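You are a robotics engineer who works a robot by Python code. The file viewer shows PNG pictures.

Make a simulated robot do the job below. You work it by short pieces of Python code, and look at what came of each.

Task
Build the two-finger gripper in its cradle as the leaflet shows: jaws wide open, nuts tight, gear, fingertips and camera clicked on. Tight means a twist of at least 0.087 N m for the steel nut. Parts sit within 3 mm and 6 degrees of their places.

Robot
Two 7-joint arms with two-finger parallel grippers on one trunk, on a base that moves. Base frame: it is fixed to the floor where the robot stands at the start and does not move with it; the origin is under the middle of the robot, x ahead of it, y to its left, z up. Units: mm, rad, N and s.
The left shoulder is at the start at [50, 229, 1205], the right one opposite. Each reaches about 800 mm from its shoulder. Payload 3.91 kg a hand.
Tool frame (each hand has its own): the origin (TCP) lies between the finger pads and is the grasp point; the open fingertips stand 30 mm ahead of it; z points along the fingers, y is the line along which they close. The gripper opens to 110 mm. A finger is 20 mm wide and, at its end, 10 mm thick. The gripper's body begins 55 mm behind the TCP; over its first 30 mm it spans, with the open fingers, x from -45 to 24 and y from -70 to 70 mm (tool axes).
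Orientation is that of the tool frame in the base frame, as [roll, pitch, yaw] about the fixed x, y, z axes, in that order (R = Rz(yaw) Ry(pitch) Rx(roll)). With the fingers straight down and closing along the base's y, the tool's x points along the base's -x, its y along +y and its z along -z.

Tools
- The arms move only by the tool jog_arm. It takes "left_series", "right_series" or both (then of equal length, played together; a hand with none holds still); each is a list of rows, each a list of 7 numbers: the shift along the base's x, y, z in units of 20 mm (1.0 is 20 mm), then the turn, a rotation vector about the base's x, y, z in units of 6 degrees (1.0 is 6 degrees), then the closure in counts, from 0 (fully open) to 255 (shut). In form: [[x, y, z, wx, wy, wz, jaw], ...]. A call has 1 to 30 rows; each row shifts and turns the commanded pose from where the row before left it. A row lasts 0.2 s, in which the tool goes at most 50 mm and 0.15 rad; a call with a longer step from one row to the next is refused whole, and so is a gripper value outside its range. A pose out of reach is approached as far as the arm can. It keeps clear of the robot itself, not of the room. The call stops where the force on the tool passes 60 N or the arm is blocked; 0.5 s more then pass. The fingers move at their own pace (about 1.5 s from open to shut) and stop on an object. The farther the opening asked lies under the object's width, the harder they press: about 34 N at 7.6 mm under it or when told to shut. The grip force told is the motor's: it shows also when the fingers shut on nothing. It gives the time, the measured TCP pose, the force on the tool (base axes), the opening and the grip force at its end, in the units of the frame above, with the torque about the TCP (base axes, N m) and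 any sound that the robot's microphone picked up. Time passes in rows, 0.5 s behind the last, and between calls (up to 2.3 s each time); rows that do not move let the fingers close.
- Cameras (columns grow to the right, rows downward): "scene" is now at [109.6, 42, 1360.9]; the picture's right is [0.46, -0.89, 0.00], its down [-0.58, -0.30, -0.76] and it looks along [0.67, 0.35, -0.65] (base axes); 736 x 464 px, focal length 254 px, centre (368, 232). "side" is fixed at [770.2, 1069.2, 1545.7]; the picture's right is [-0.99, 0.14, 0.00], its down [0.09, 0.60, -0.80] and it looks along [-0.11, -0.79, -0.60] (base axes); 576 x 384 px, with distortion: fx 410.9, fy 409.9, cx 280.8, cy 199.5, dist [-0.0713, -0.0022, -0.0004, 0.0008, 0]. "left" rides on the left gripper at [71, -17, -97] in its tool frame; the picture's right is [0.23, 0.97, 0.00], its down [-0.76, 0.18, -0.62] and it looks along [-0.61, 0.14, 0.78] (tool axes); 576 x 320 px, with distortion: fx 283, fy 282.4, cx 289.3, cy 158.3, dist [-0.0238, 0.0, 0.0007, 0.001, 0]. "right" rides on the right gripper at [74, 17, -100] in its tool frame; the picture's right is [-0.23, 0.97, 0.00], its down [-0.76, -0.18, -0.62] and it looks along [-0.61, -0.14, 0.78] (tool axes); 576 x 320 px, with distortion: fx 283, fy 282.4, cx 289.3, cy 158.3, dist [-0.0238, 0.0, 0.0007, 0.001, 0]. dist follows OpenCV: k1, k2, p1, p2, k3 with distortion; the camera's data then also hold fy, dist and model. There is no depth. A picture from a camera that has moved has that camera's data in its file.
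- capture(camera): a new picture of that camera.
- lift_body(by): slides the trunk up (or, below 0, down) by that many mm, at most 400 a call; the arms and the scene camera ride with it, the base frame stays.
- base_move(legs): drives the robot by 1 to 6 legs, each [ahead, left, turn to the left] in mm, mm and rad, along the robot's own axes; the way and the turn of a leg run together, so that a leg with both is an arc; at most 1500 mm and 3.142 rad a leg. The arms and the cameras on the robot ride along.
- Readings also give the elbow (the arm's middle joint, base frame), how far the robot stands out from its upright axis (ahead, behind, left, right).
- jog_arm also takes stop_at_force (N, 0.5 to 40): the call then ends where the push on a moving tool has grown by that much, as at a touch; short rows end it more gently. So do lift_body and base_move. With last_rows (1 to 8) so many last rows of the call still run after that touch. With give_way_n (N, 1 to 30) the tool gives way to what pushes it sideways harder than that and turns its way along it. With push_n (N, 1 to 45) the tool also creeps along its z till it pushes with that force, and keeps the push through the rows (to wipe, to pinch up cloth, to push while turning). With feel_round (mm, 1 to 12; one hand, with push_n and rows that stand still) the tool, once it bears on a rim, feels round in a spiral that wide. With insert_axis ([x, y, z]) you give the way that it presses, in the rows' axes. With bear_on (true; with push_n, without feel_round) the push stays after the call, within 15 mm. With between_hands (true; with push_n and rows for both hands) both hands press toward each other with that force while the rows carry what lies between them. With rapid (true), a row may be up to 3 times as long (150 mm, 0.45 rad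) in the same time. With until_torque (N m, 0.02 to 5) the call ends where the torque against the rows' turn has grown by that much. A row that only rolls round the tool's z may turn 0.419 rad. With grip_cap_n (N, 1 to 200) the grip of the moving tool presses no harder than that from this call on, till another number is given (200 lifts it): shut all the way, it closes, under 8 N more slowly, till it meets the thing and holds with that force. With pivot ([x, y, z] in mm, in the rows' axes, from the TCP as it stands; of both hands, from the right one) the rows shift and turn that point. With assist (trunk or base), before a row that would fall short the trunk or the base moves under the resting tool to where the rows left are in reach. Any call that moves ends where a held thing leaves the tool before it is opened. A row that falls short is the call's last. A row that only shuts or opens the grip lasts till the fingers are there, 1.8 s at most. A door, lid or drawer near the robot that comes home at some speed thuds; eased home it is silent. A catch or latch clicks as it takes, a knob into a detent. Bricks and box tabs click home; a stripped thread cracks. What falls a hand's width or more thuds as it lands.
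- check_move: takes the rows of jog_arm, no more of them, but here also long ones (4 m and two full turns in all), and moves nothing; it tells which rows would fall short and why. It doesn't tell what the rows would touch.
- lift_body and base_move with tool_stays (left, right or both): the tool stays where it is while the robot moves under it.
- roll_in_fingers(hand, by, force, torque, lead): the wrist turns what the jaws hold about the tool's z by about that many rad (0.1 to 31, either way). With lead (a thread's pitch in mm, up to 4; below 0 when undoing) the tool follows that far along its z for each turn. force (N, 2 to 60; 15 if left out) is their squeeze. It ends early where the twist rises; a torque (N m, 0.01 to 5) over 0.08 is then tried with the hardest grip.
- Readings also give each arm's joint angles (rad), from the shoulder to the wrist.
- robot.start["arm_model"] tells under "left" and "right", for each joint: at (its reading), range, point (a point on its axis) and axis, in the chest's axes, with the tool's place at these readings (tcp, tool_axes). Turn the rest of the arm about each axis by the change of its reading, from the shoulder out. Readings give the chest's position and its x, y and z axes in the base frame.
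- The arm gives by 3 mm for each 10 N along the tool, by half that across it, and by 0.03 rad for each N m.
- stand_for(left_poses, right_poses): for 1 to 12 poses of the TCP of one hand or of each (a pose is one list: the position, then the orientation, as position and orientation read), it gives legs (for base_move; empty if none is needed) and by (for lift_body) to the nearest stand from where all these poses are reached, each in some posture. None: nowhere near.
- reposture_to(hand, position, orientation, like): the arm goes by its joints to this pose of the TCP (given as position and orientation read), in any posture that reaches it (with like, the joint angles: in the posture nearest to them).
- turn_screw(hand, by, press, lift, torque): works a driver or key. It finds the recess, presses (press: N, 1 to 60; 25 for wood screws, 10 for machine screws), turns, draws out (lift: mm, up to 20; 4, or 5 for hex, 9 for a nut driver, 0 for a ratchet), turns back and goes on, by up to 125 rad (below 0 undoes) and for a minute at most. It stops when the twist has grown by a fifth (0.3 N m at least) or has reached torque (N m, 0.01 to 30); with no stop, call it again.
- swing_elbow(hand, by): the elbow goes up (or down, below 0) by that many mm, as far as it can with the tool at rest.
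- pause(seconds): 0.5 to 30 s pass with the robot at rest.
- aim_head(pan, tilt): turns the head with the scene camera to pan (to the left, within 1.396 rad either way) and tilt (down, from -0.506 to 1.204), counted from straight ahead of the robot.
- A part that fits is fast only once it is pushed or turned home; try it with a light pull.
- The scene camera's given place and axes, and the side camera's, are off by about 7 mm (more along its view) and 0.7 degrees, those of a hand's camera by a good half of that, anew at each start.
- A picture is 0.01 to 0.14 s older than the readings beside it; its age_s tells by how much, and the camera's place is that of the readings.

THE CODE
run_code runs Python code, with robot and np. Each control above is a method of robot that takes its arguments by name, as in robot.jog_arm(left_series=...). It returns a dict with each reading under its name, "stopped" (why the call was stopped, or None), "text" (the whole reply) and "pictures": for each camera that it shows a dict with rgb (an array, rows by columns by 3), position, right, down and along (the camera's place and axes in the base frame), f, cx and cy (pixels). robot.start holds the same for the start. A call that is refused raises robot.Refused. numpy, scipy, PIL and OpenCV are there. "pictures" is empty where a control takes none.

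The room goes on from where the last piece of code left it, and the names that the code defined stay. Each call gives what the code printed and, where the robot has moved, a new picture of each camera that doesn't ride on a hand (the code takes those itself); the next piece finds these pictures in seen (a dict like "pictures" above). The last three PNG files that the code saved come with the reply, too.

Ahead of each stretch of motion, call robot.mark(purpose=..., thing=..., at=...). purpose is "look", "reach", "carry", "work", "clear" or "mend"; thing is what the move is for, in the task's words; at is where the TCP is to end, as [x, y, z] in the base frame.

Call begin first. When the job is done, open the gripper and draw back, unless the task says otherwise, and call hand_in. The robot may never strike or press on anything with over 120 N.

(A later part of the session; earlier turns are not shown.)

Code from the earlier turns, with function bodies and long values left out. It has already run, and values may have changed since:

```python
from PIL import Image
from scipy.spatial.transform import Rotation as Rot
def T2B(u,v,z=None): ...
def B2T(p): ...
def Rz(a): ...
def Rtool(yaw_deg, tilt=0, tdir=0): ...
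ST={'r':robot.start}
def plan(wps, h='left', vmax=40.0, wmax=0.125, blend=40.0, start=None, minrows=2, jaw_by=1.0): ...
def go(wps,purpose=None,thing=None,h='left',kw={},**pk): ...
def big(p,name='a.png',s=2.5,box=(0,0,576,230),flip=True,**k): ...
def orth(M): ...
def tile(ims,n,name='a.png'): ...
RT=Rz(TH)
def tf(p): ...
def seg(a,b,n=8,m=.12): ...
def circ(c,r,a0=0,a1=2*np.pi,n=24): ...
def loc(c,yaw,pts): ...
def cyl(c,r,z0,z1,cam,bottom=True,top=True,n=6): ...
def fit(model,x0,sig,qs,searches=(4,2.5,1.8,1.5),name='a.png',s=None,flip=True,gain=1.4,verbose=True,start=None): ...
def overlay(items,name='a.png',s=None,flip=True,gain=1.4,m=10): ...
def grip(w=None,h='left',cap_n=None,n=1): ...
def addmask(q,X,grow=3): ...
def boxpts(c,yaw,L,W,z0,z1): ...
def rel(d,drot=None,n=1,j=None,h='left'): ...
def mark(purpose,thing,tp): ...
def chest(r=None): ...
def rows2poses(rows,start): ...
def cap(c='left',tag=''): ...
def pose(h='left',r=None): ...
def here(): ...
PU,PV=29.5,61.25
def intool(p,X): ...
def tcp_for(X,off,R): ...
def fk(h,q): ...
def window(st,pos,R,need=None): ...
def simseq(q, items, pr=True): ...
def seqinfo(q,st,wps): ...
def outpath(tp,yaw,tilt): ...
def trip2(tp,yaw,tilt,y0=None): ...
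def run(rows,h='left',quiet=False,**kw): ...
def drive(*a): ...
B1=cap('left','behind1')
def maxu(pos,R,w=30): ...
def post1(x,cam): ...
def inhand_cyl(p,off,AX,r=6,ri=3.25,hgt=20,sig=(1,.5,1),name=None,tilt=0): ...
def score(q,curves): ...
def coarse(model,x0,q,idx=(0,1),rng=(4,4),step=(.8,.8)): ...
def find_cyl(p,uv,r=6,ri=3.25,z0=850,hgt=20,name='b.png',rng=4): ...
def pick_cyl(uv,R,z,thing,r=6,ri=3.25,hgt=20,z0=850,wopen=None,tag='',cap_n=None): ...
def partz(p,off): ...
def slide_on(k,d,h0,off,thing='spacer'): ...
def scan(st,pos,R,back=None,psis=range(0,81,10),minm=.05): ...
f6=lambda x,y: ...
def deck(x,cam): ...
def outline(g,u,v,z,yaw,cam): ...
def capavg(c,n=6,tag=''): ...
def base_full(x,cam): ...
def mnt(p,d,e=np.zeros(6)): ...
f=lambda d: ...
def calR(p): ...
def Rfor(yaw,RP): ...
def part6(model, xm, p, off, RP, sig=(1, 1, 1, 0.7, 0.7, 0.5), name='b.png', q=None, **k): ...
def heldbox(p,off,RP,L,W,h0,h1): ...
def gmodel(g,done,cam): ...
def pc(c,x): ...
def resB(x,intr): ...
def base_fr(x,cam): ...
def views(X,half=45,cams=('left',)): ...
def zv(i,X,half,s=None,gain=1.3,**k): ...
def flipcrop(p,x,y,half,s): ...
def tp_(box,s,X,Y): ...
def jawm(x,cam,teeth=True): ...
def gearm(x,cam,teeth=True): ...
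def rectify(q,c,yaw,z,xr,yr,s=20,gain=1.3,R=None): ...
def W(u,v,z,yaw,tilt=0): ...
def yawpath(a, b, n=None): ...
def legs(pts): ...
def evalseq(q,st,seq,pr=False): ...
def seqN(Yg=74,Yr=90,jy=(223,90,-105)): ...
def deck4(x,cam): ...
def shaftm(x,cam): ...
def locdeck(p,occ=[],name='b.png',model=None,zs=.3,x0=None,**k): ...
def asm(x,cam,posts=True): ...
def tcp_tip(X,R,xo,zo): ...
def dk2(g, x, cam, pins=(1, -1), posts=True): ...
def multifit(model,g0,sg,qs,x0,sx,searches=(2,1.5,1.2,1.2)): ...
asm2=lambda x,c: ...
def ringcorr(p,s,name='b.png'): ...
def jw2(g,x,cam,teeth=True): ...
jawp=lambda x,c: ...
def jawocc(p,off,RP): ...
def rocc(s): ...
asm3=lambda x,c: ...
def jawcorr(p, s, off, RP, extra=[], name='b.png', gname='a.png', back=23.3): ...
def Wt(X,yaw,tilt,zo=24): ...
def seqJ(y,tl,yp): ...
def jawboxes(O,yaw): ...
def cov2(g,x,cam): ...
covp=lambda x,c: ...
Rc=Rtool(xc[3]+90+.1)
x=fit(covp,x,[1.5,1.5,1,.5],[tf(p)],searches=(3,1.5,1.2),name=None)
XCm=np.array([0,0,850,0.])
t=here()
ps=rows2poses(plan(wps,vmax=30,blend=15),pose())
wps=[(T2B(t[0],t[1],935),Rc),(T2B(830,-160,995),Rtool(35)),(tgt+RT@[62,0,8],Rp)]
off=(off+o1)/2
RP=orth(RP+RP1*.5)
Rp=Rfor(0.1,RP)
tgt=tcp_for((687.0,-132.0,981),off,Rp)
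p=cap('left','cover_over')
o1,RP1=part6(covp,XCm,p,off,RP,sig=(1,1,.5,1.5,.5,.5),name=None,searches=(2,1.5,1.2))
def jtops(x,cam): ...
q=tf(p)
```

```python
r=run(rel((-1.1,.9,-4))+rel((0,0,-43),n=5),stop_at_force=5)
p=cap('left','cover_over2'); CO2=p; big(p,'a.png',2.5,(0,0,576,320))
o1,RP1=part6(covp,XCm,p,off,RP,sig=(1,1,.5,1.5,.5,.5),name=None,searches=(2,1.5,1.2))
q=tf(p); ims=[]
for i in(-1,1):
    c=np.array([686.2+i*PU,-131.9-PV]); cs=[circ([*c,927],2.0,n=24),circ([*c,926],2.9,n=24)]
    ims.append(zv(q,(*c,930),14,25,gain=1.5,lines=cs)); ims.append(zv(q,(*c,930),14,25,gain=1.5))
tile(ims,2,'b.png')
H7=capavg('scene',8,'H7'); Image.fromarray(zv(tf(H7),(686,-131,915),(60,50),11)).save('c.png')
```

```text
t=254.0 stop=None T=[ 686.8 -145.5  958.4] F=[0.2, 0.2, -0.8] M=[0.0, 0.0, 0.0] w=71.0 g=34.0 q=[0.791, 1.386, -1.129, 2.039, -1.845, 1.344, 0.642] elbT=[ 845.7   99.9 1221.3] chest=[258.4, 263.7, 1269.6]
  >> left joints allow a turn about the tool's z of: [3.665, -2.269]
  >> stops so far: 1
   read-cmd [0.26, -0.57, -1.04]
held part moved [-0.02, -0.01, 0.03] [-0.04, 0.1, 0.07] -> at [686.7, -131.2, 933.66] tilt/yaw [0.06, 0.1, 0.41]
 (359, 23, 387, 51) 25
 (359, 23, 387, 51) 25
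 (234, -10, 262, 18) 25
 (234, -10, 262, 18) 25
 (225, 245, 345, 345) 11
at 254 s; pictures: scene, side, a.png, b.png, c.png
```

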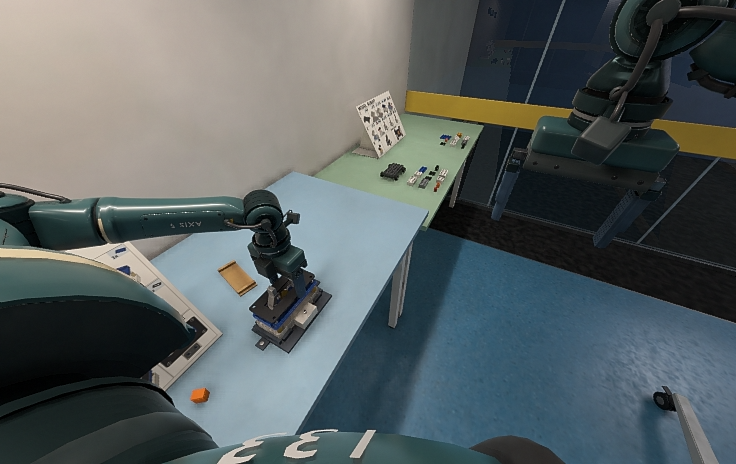

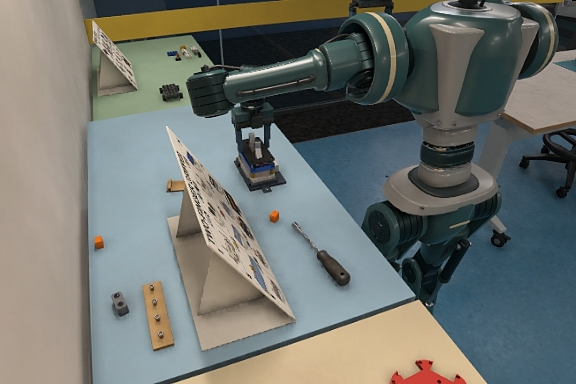

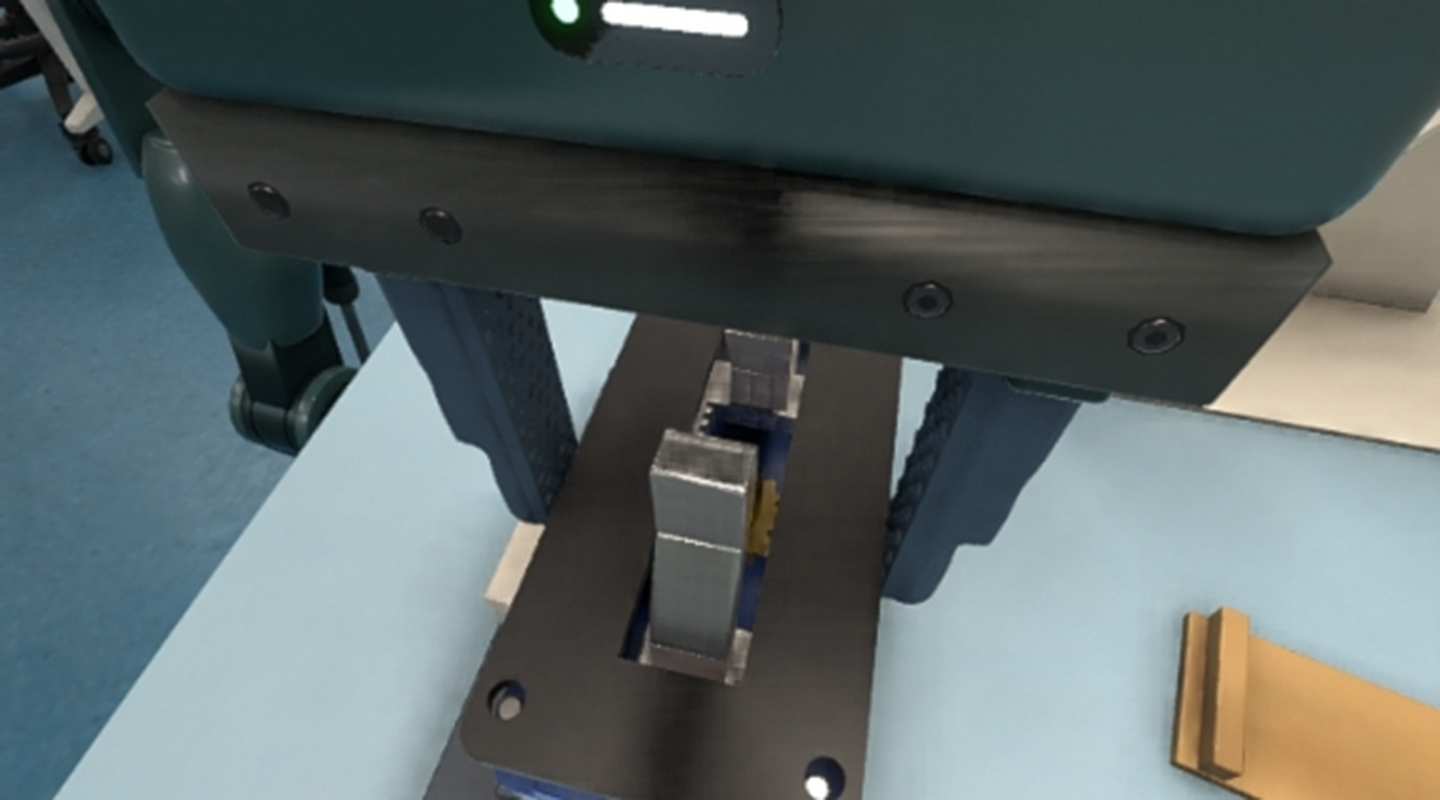

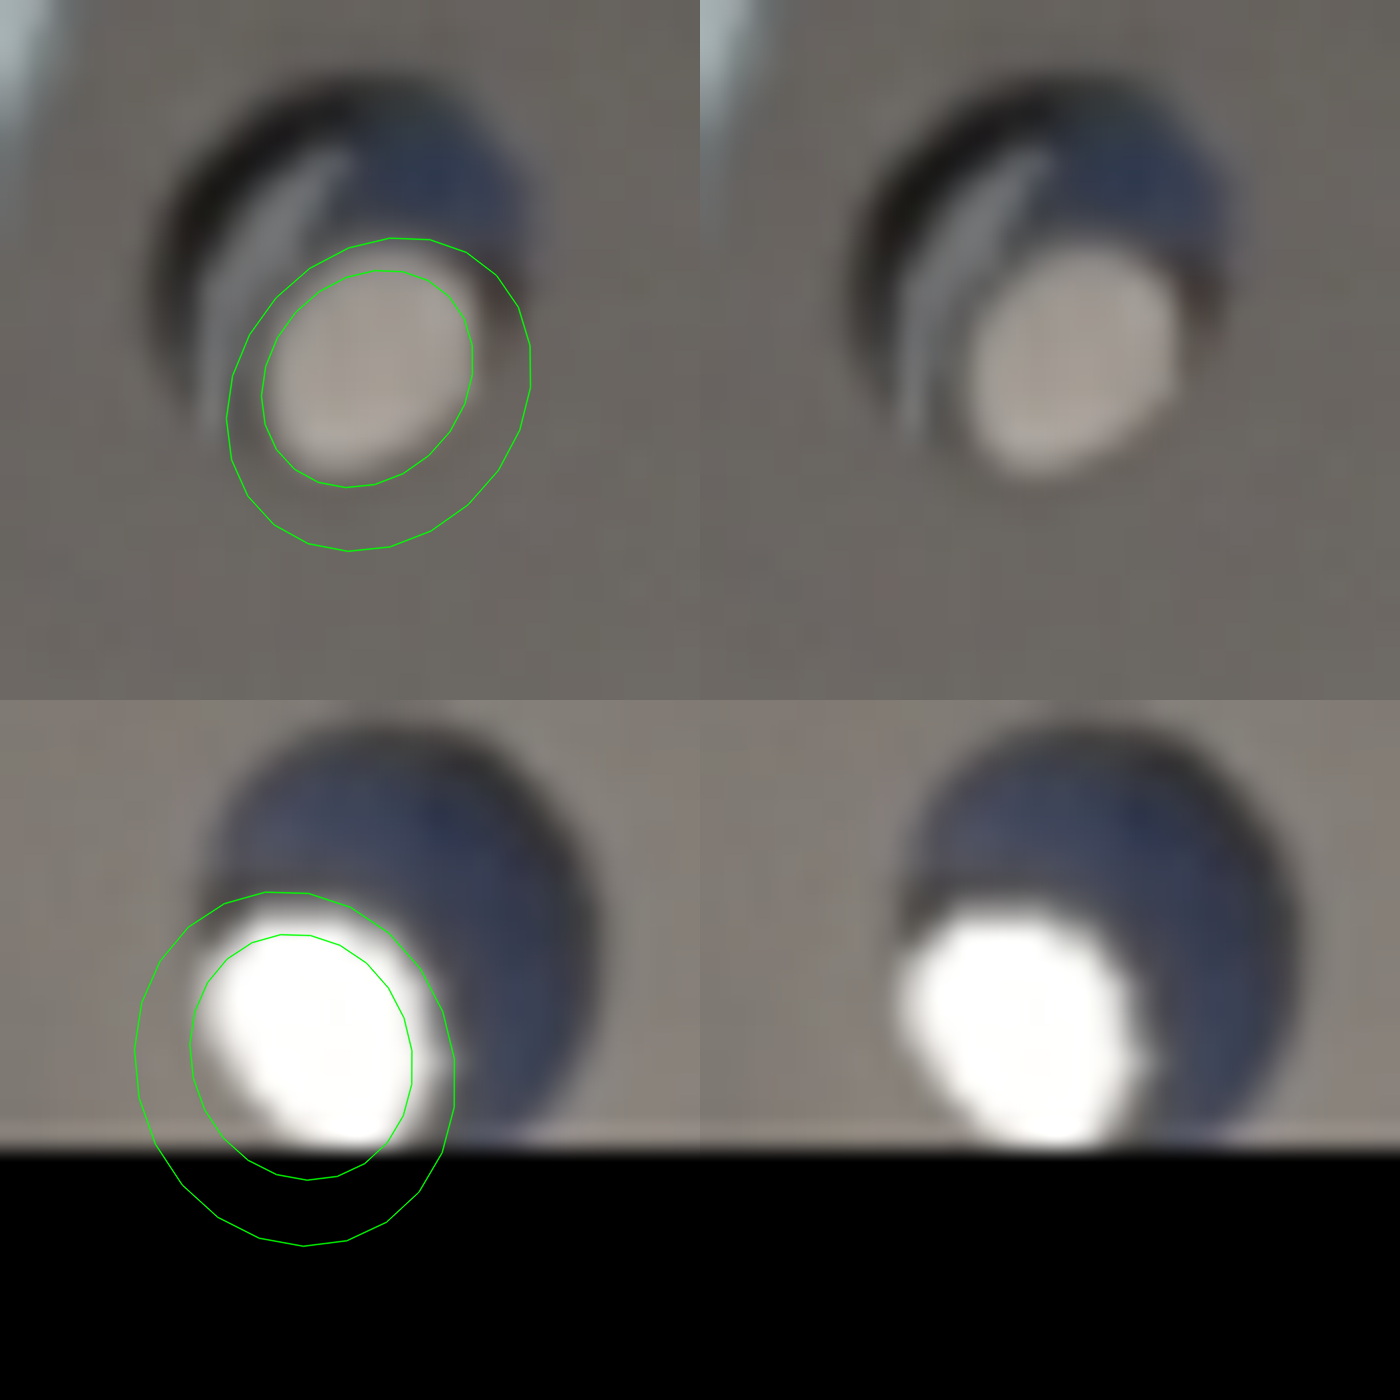

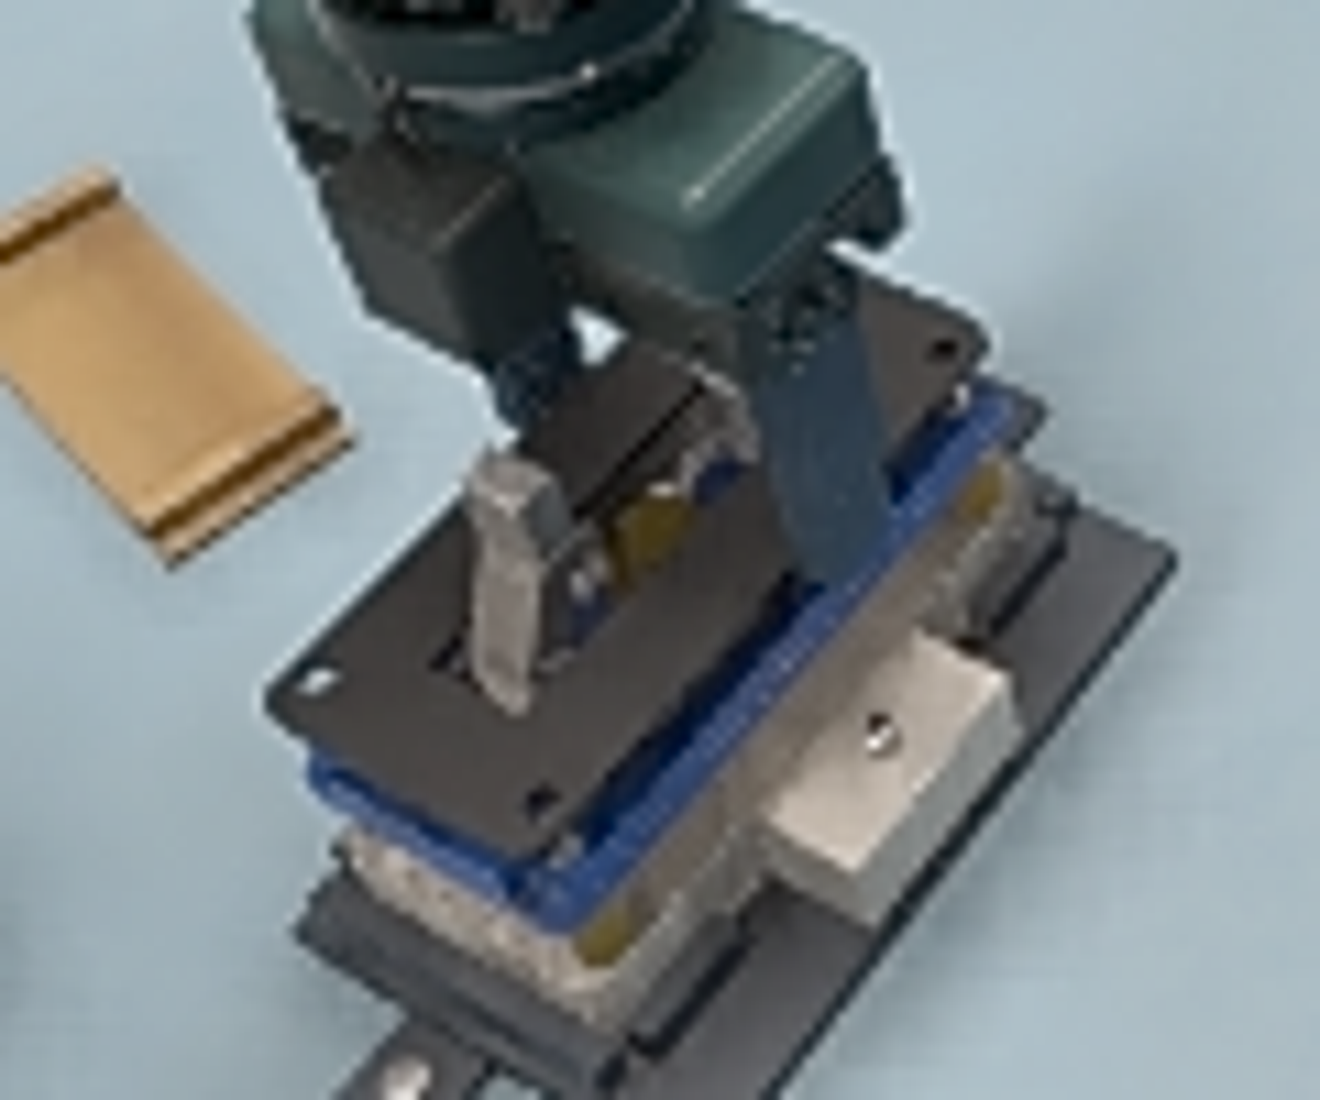

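```python
r=run(rel((-.6,-.4,-1.5),drot=(0,0,-.3))+rel((0,0,-13),n=9),stop_at_force=6,give_way_n=2)
p=cap('left','cover_on'); big(p,'a.png',2.5,(0,0,576,320))
o1,RP1=part6(covp,XCm,p,off,RP,sig=(1,1,.5,1.5,.5,.5),name=None,searches=(2,1.5,1.2))
H7=capavg('scene',8,'H8'); Image.fromarray(zv(tf(H7),(686,-131,915),(60,50),9)).save('c.png')
```

```text
t=256.2 stop=None T=[ 683.9 -145.5  945.3] F=[-0.5, 0.4, 4.1] M=[0.09, -0.11, 0.03] w=71.0 g=34.1 q=[0.771, 1.368, -1.141, 2.021, -1.873, 1.323, 0.641] elbT=[ 841.9   92.7 1218. ] chest=[258.0, 264.0, 1269.7]
  >> left joints allow a turn about the tool's z of: [3.665, -2.269]
  >> stops so far: 1
held part moved [0.14, -0.22, 0.4] [-0.31, 0.03, -0.01] -> at [685.03, -131.79, 921.37] tilt/yaw [-0.25, -0.22, -0.22]
 (225, 245, 345, 345) 9
at 256 s; pictures: scene, side, a.png, c.png
```

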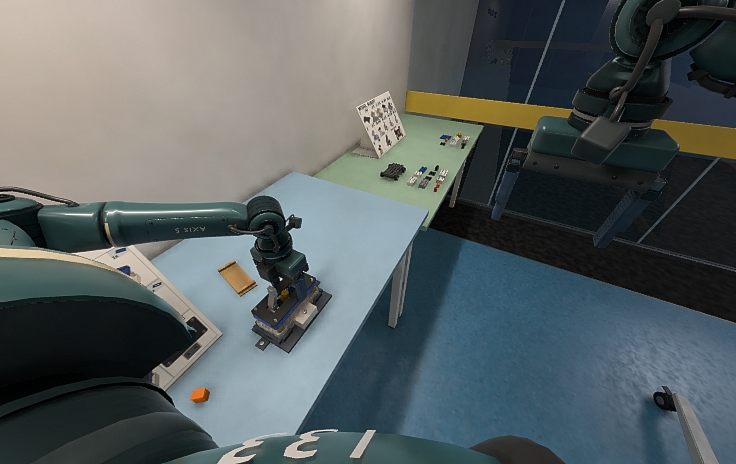

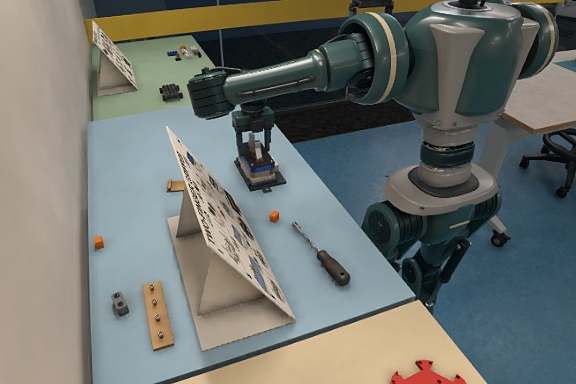

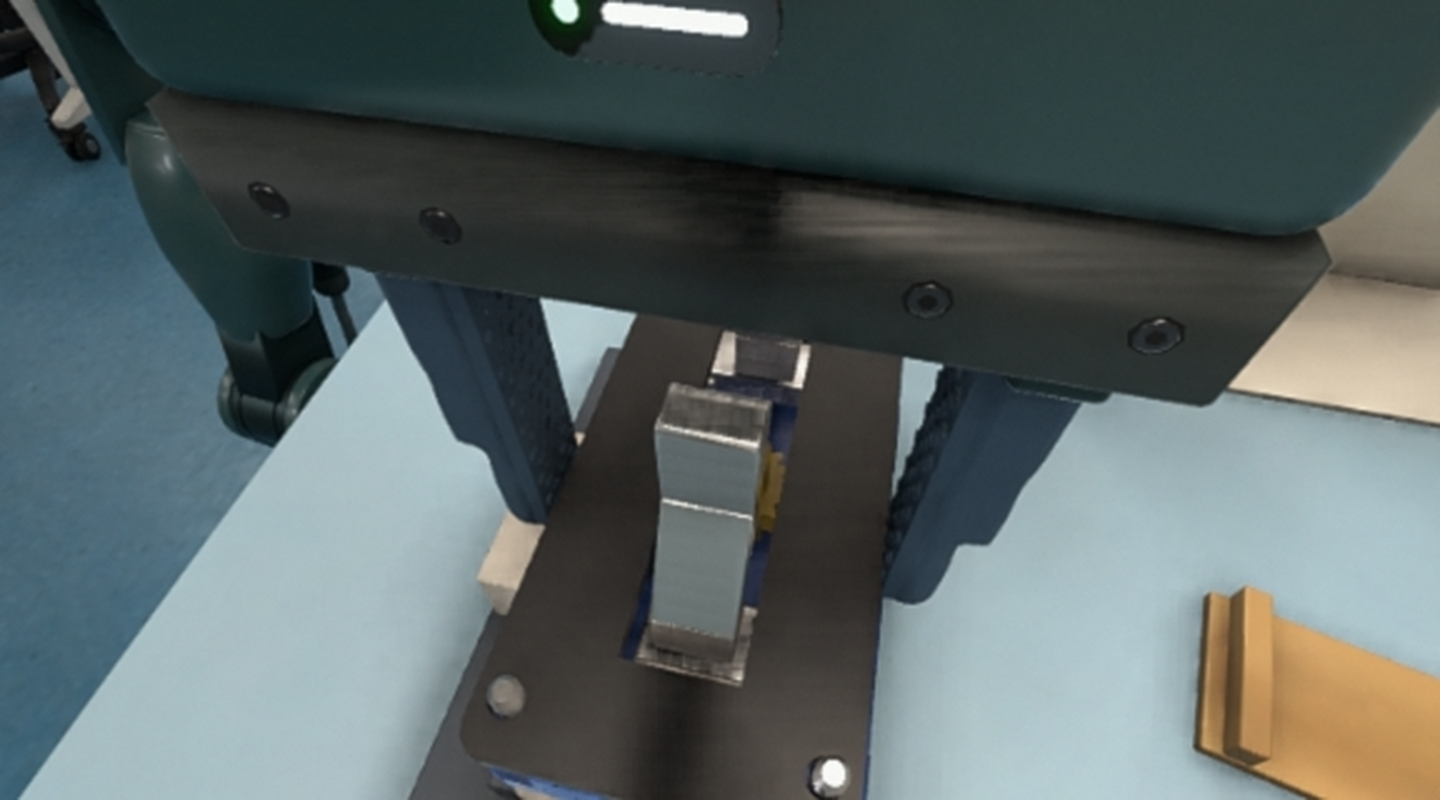

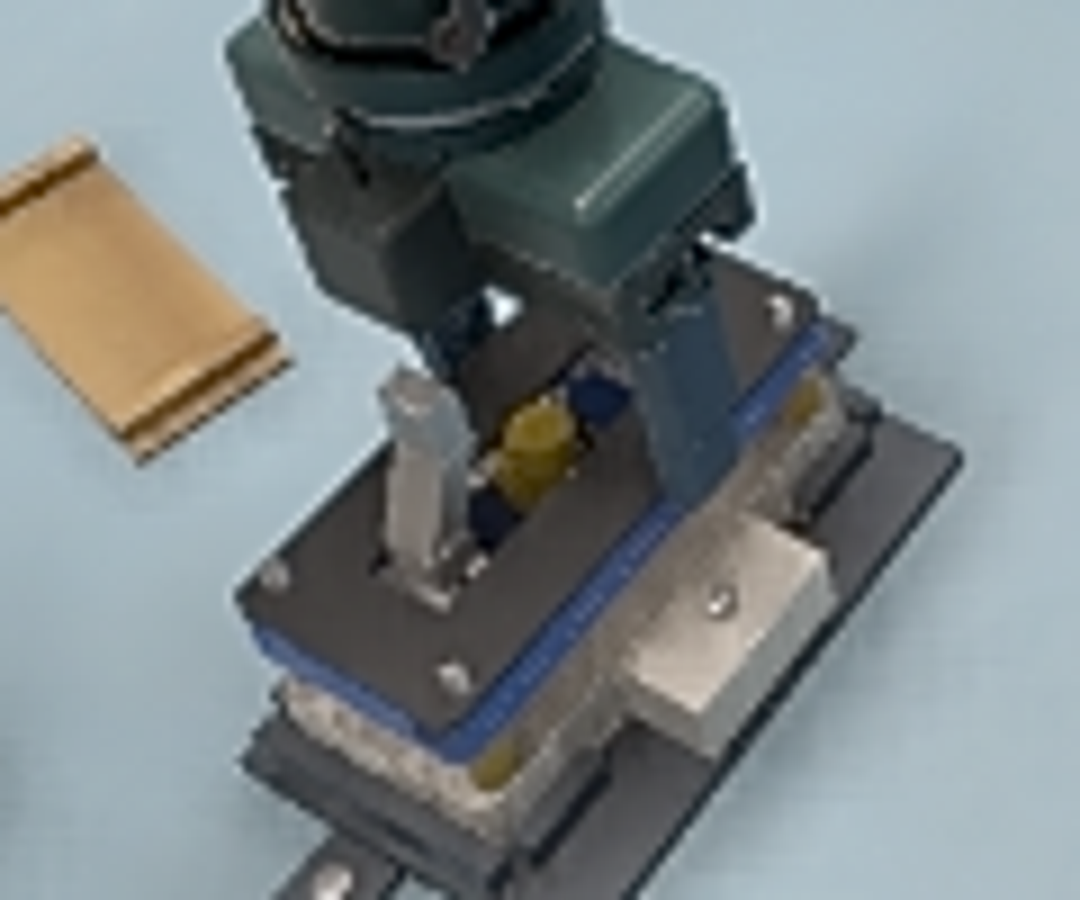

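```python
CO3=p
def postsees(p,x,zt=927):
    q=tf(p); ims=[]
    for i in(-1,1):
        c=loc(x[:2],x[3],[i*PU,-PV,0])[:2]; cs=[circ([*c,zt],2.0,n=24),circ([*c,zt-1],2.9,n=24),circ([*c,x[2]],3.37,n=24)]
        ims.append(zv(q,(*c,924),14,25,gain=1.5,lines=cs)); ims.append(zv(q,(*c,924),14,25,gain=1.5))
    tile(ims,2,'b.png')
postsees(p,[685.03,-131.79,921.37,-.22])
```

```text
(360, 27, 388, 55) 25
 (360, 27, 388, 55) 25
 (230, -6, 258, 22) 25
 (230, -6, 258, 22) 25
at 256 s; pictures: b.png
```

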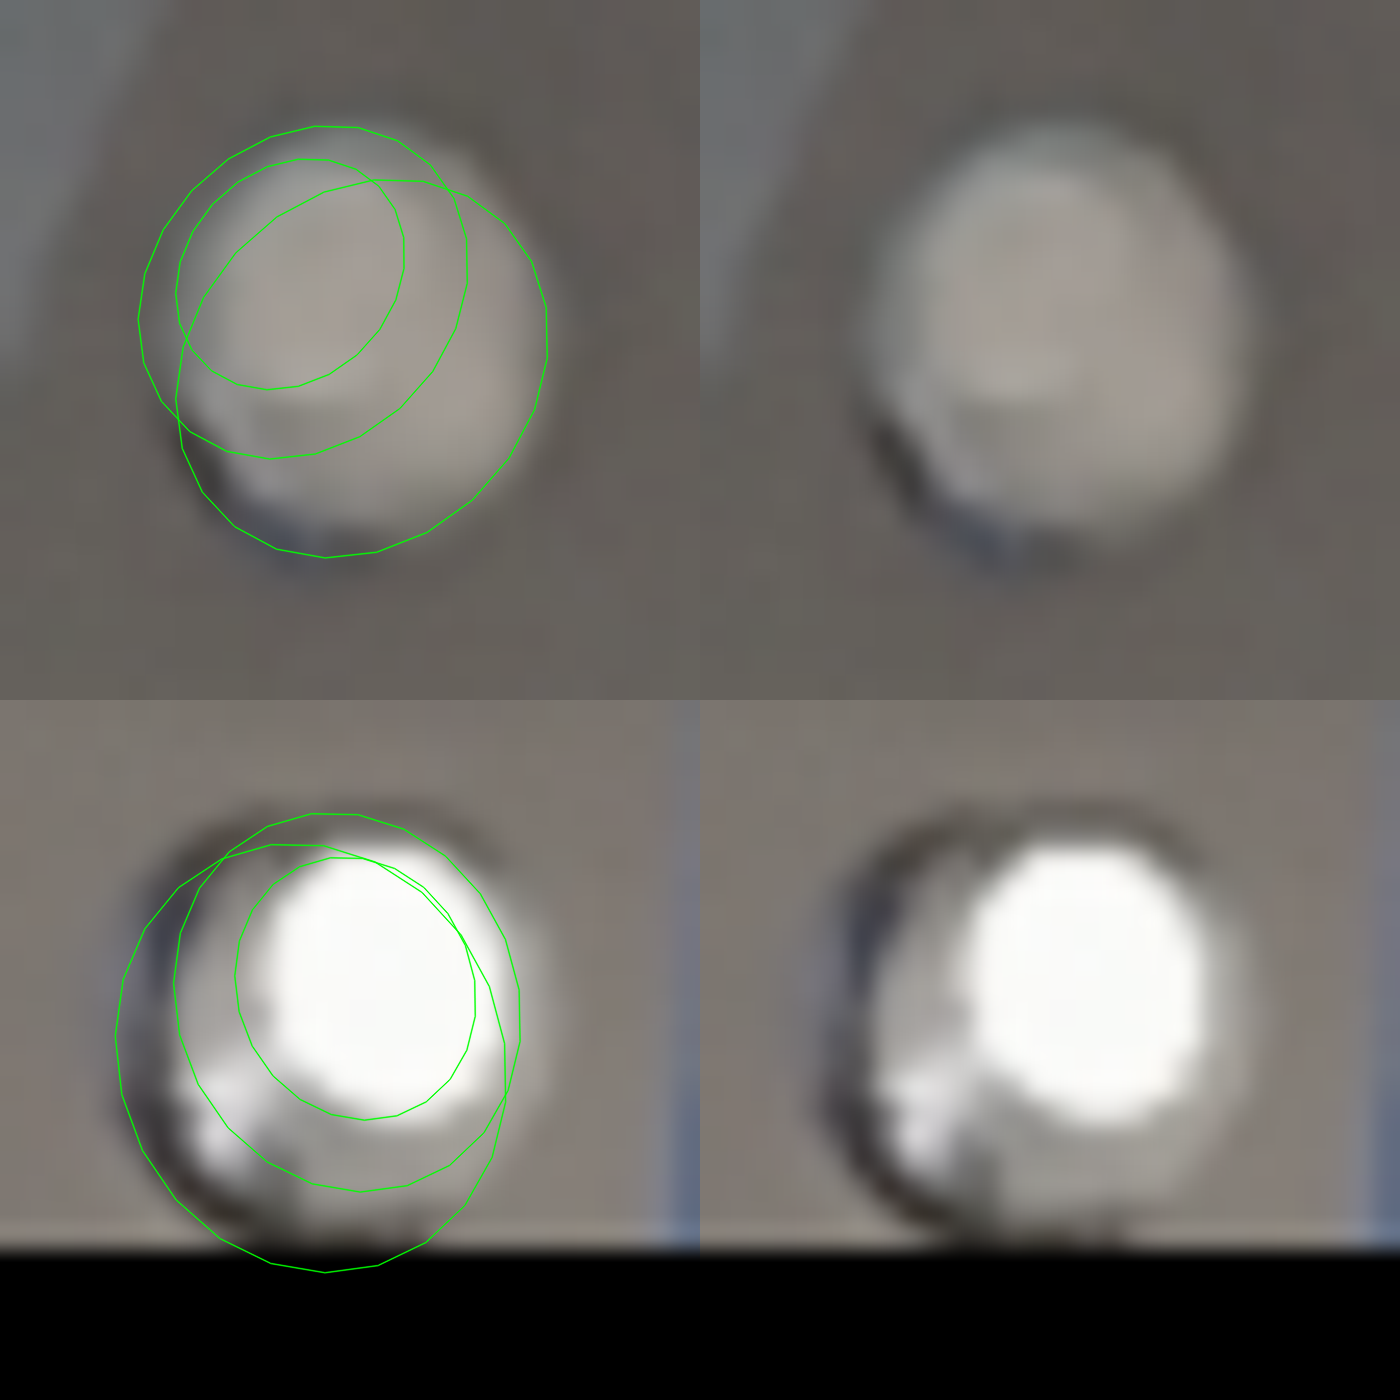

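```python
mark('clear','cover',here()); grip(84)
p=cap('left','cover_rel'); CO4=p; big(p,'a.png',2.5,(0,0,576,320))
q=tf(p); addmask(q,boxpts((686,-160),0,18,36,918,974)); xcv=fit(covp,[685.5,-131.8,920,0],[1.5,1.5,2,.5],[q],searches=(2.5,1.5,1.2),name=None)
postsees(p,xcv)
H9=capavg('scene',8,'H9'); Image.fromarray(zv(tf(H9),(686,-131,915),(60,50),9)).save('c.png')
```

```text
t=257.2 stop=None T=[ 683.8 -145.5  945.2] F=[0.7, 0.1, 1.1] M=[-0.02, 0.01, 0.0] w=83.8 g=0.0 q=[0.771, 1.368, -1.141, 2.025, -1.876, 1.325, 0.644] elbT=[ 841.9   92.7 1218. ] chest=[258.4, 263.7, 1269.6]
  >> left joints allow a turn about the tool's z of: [3.665, -2.269]
  >> stops so far: 1
   read-cmd [-0.75, -0.3, -0.46]
fit [685.16, -131.93, 920.6, -0.07] 
  sd [0.1, 0.16, 0.38, 0.15] med px 0.17
 (359, 26, 387, 54) 25
 (359, 26, 387, 54) 25
 (229, -6, 257, 22) 25
 (229, -6, 257, 22) 25
 (225, 245, 345, 345) 9
at 257 s; pictures: scene, side, a.png, b.png, c.png
```

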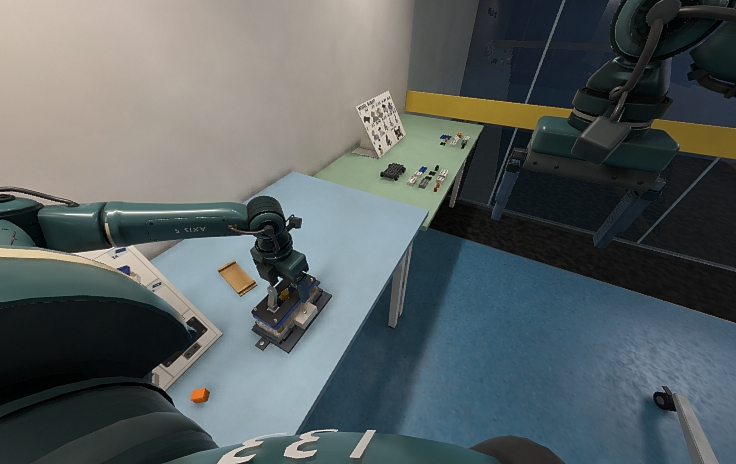

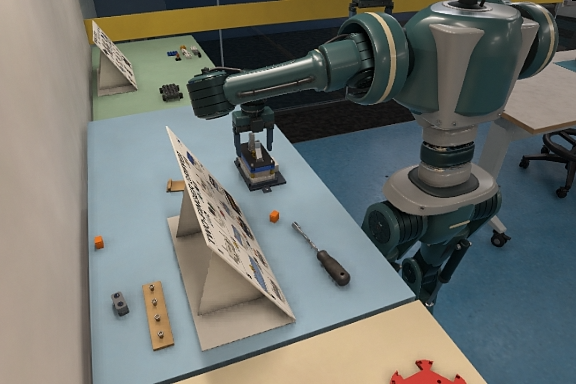

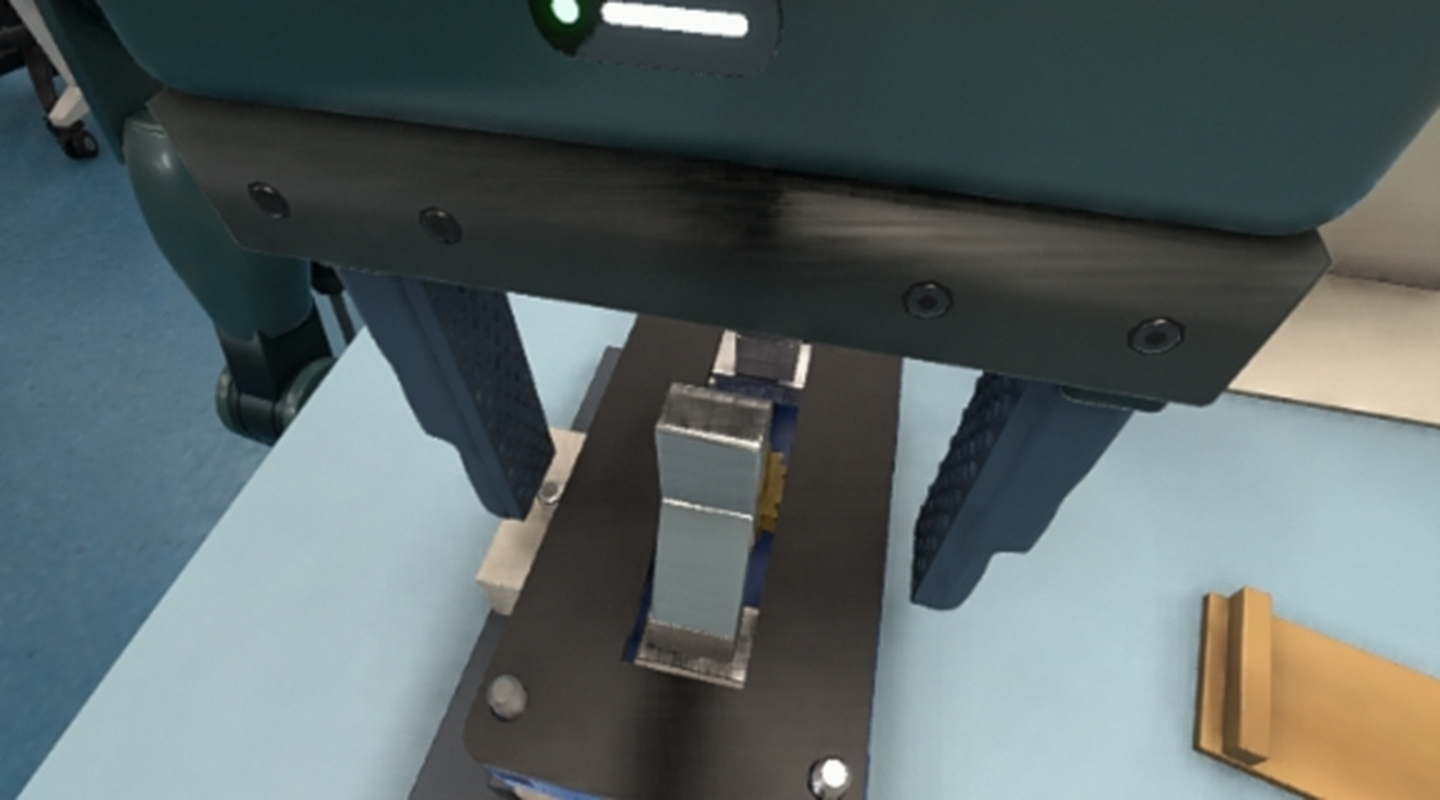

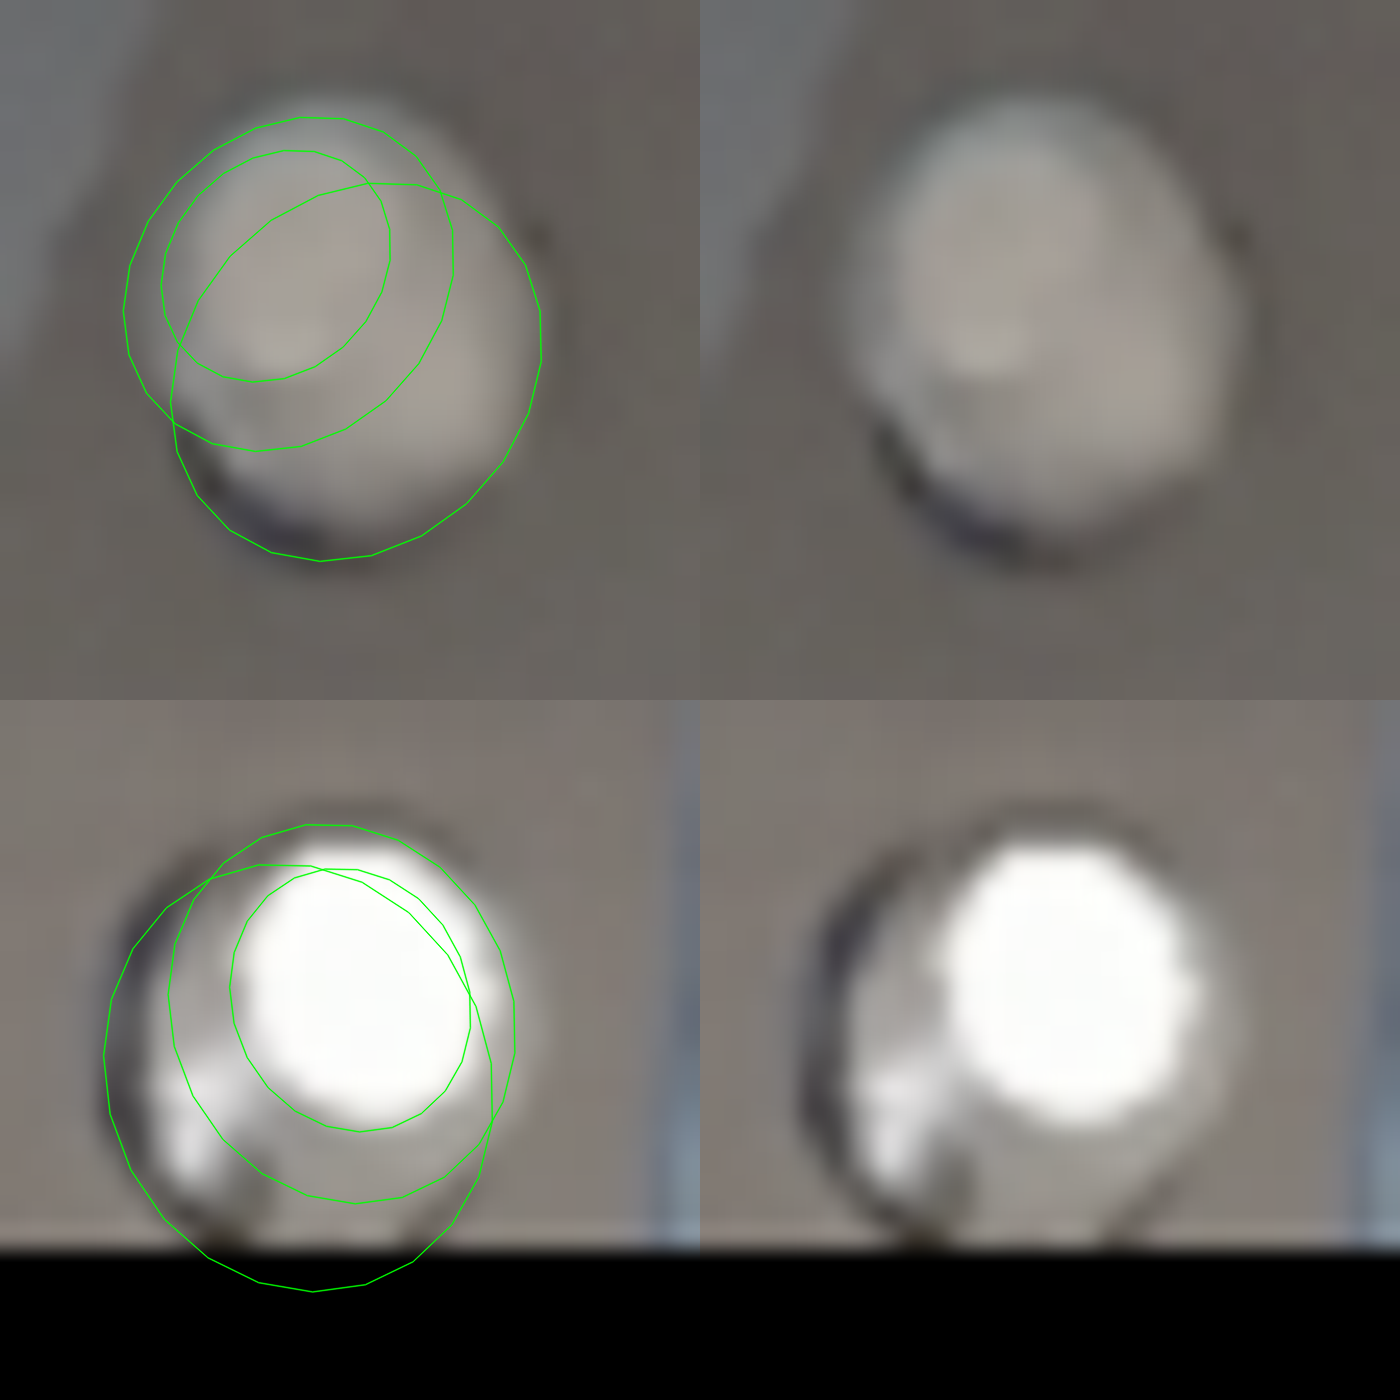

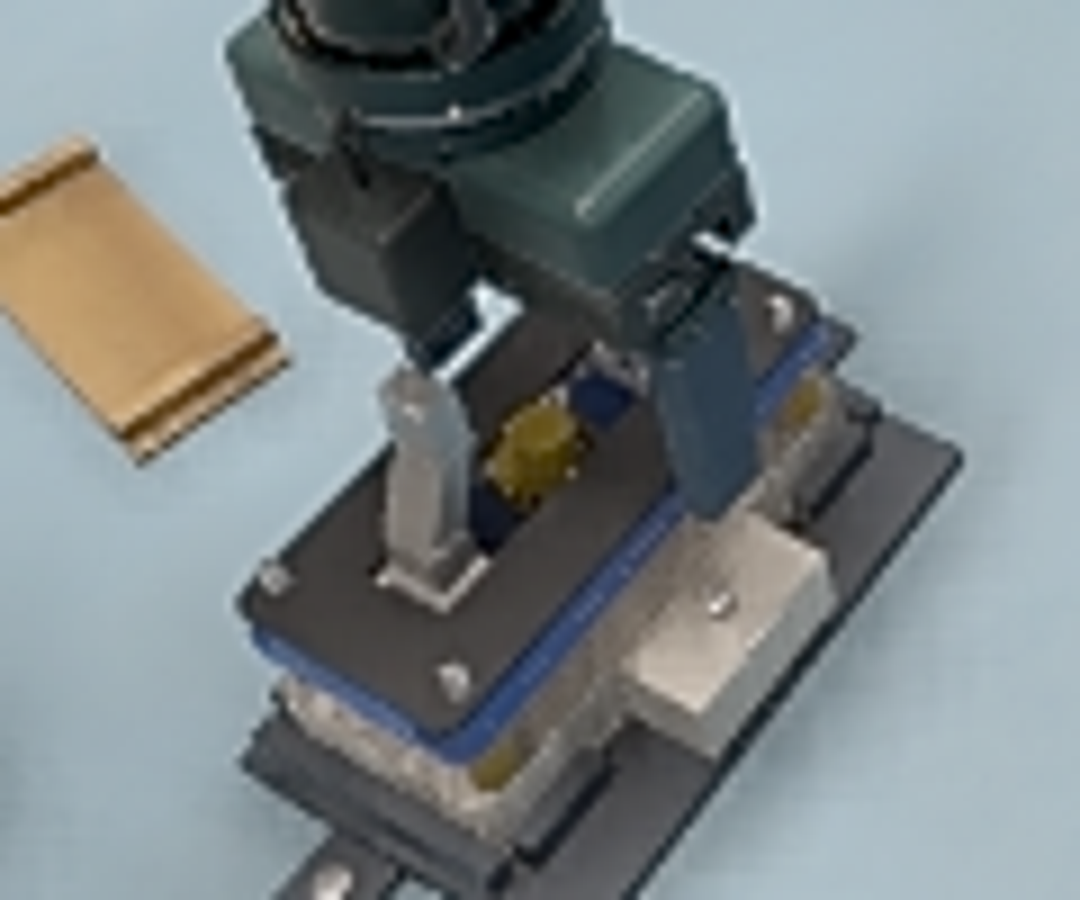

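```python
for X in[(1041,224,860),(1041,351,860),(1110,250,860)]:
    print(X,[v_[:3] for v_ in views(X)])
big(B1,'a.png',2.5,(0,0,576,320))
tile([zv(tf(B1),(1041,290,860),(60,45),6),zv(tf(B1),(1110,250,862),28,12),zv(tf(dict(capavg('side',6),cam='side')),(1070,280,860),40,8)],2,'b.png')
```

```text
(1041, 224, 860) [(1, 'leaf1', 476), (2, 'leaf2', 447), (3, 'leaf3', 440), (28, 'behind1', 423), (32, 'far1', 605), (106, 'cover_over', 615)]
(1041, 351, 860) [(1, 'leaf1', 497), (2, 'leaf2', 469), (28, 'behind1', 461), (30, 'sp4_pre', 134), (31, 'sp4_held', 134), (32, 'far1', 684), (77, 'red1_over', 644)]
(1110, 250, 860) [(1, 'leaf1', 524), (2, 'leaf2', 504), (3, 'leaf3', 503), (28, 'behind1', 435), (32, 'far1', 654), (82, 'red2_over', 707), (83, 'red2_over2', 704)]
 (234, 10, 354, 100) 6
 (220, -10, 276, 46) 12
 (100, 269, 180, 349) 8
at 257 s; pictures: a.png, b.png
```

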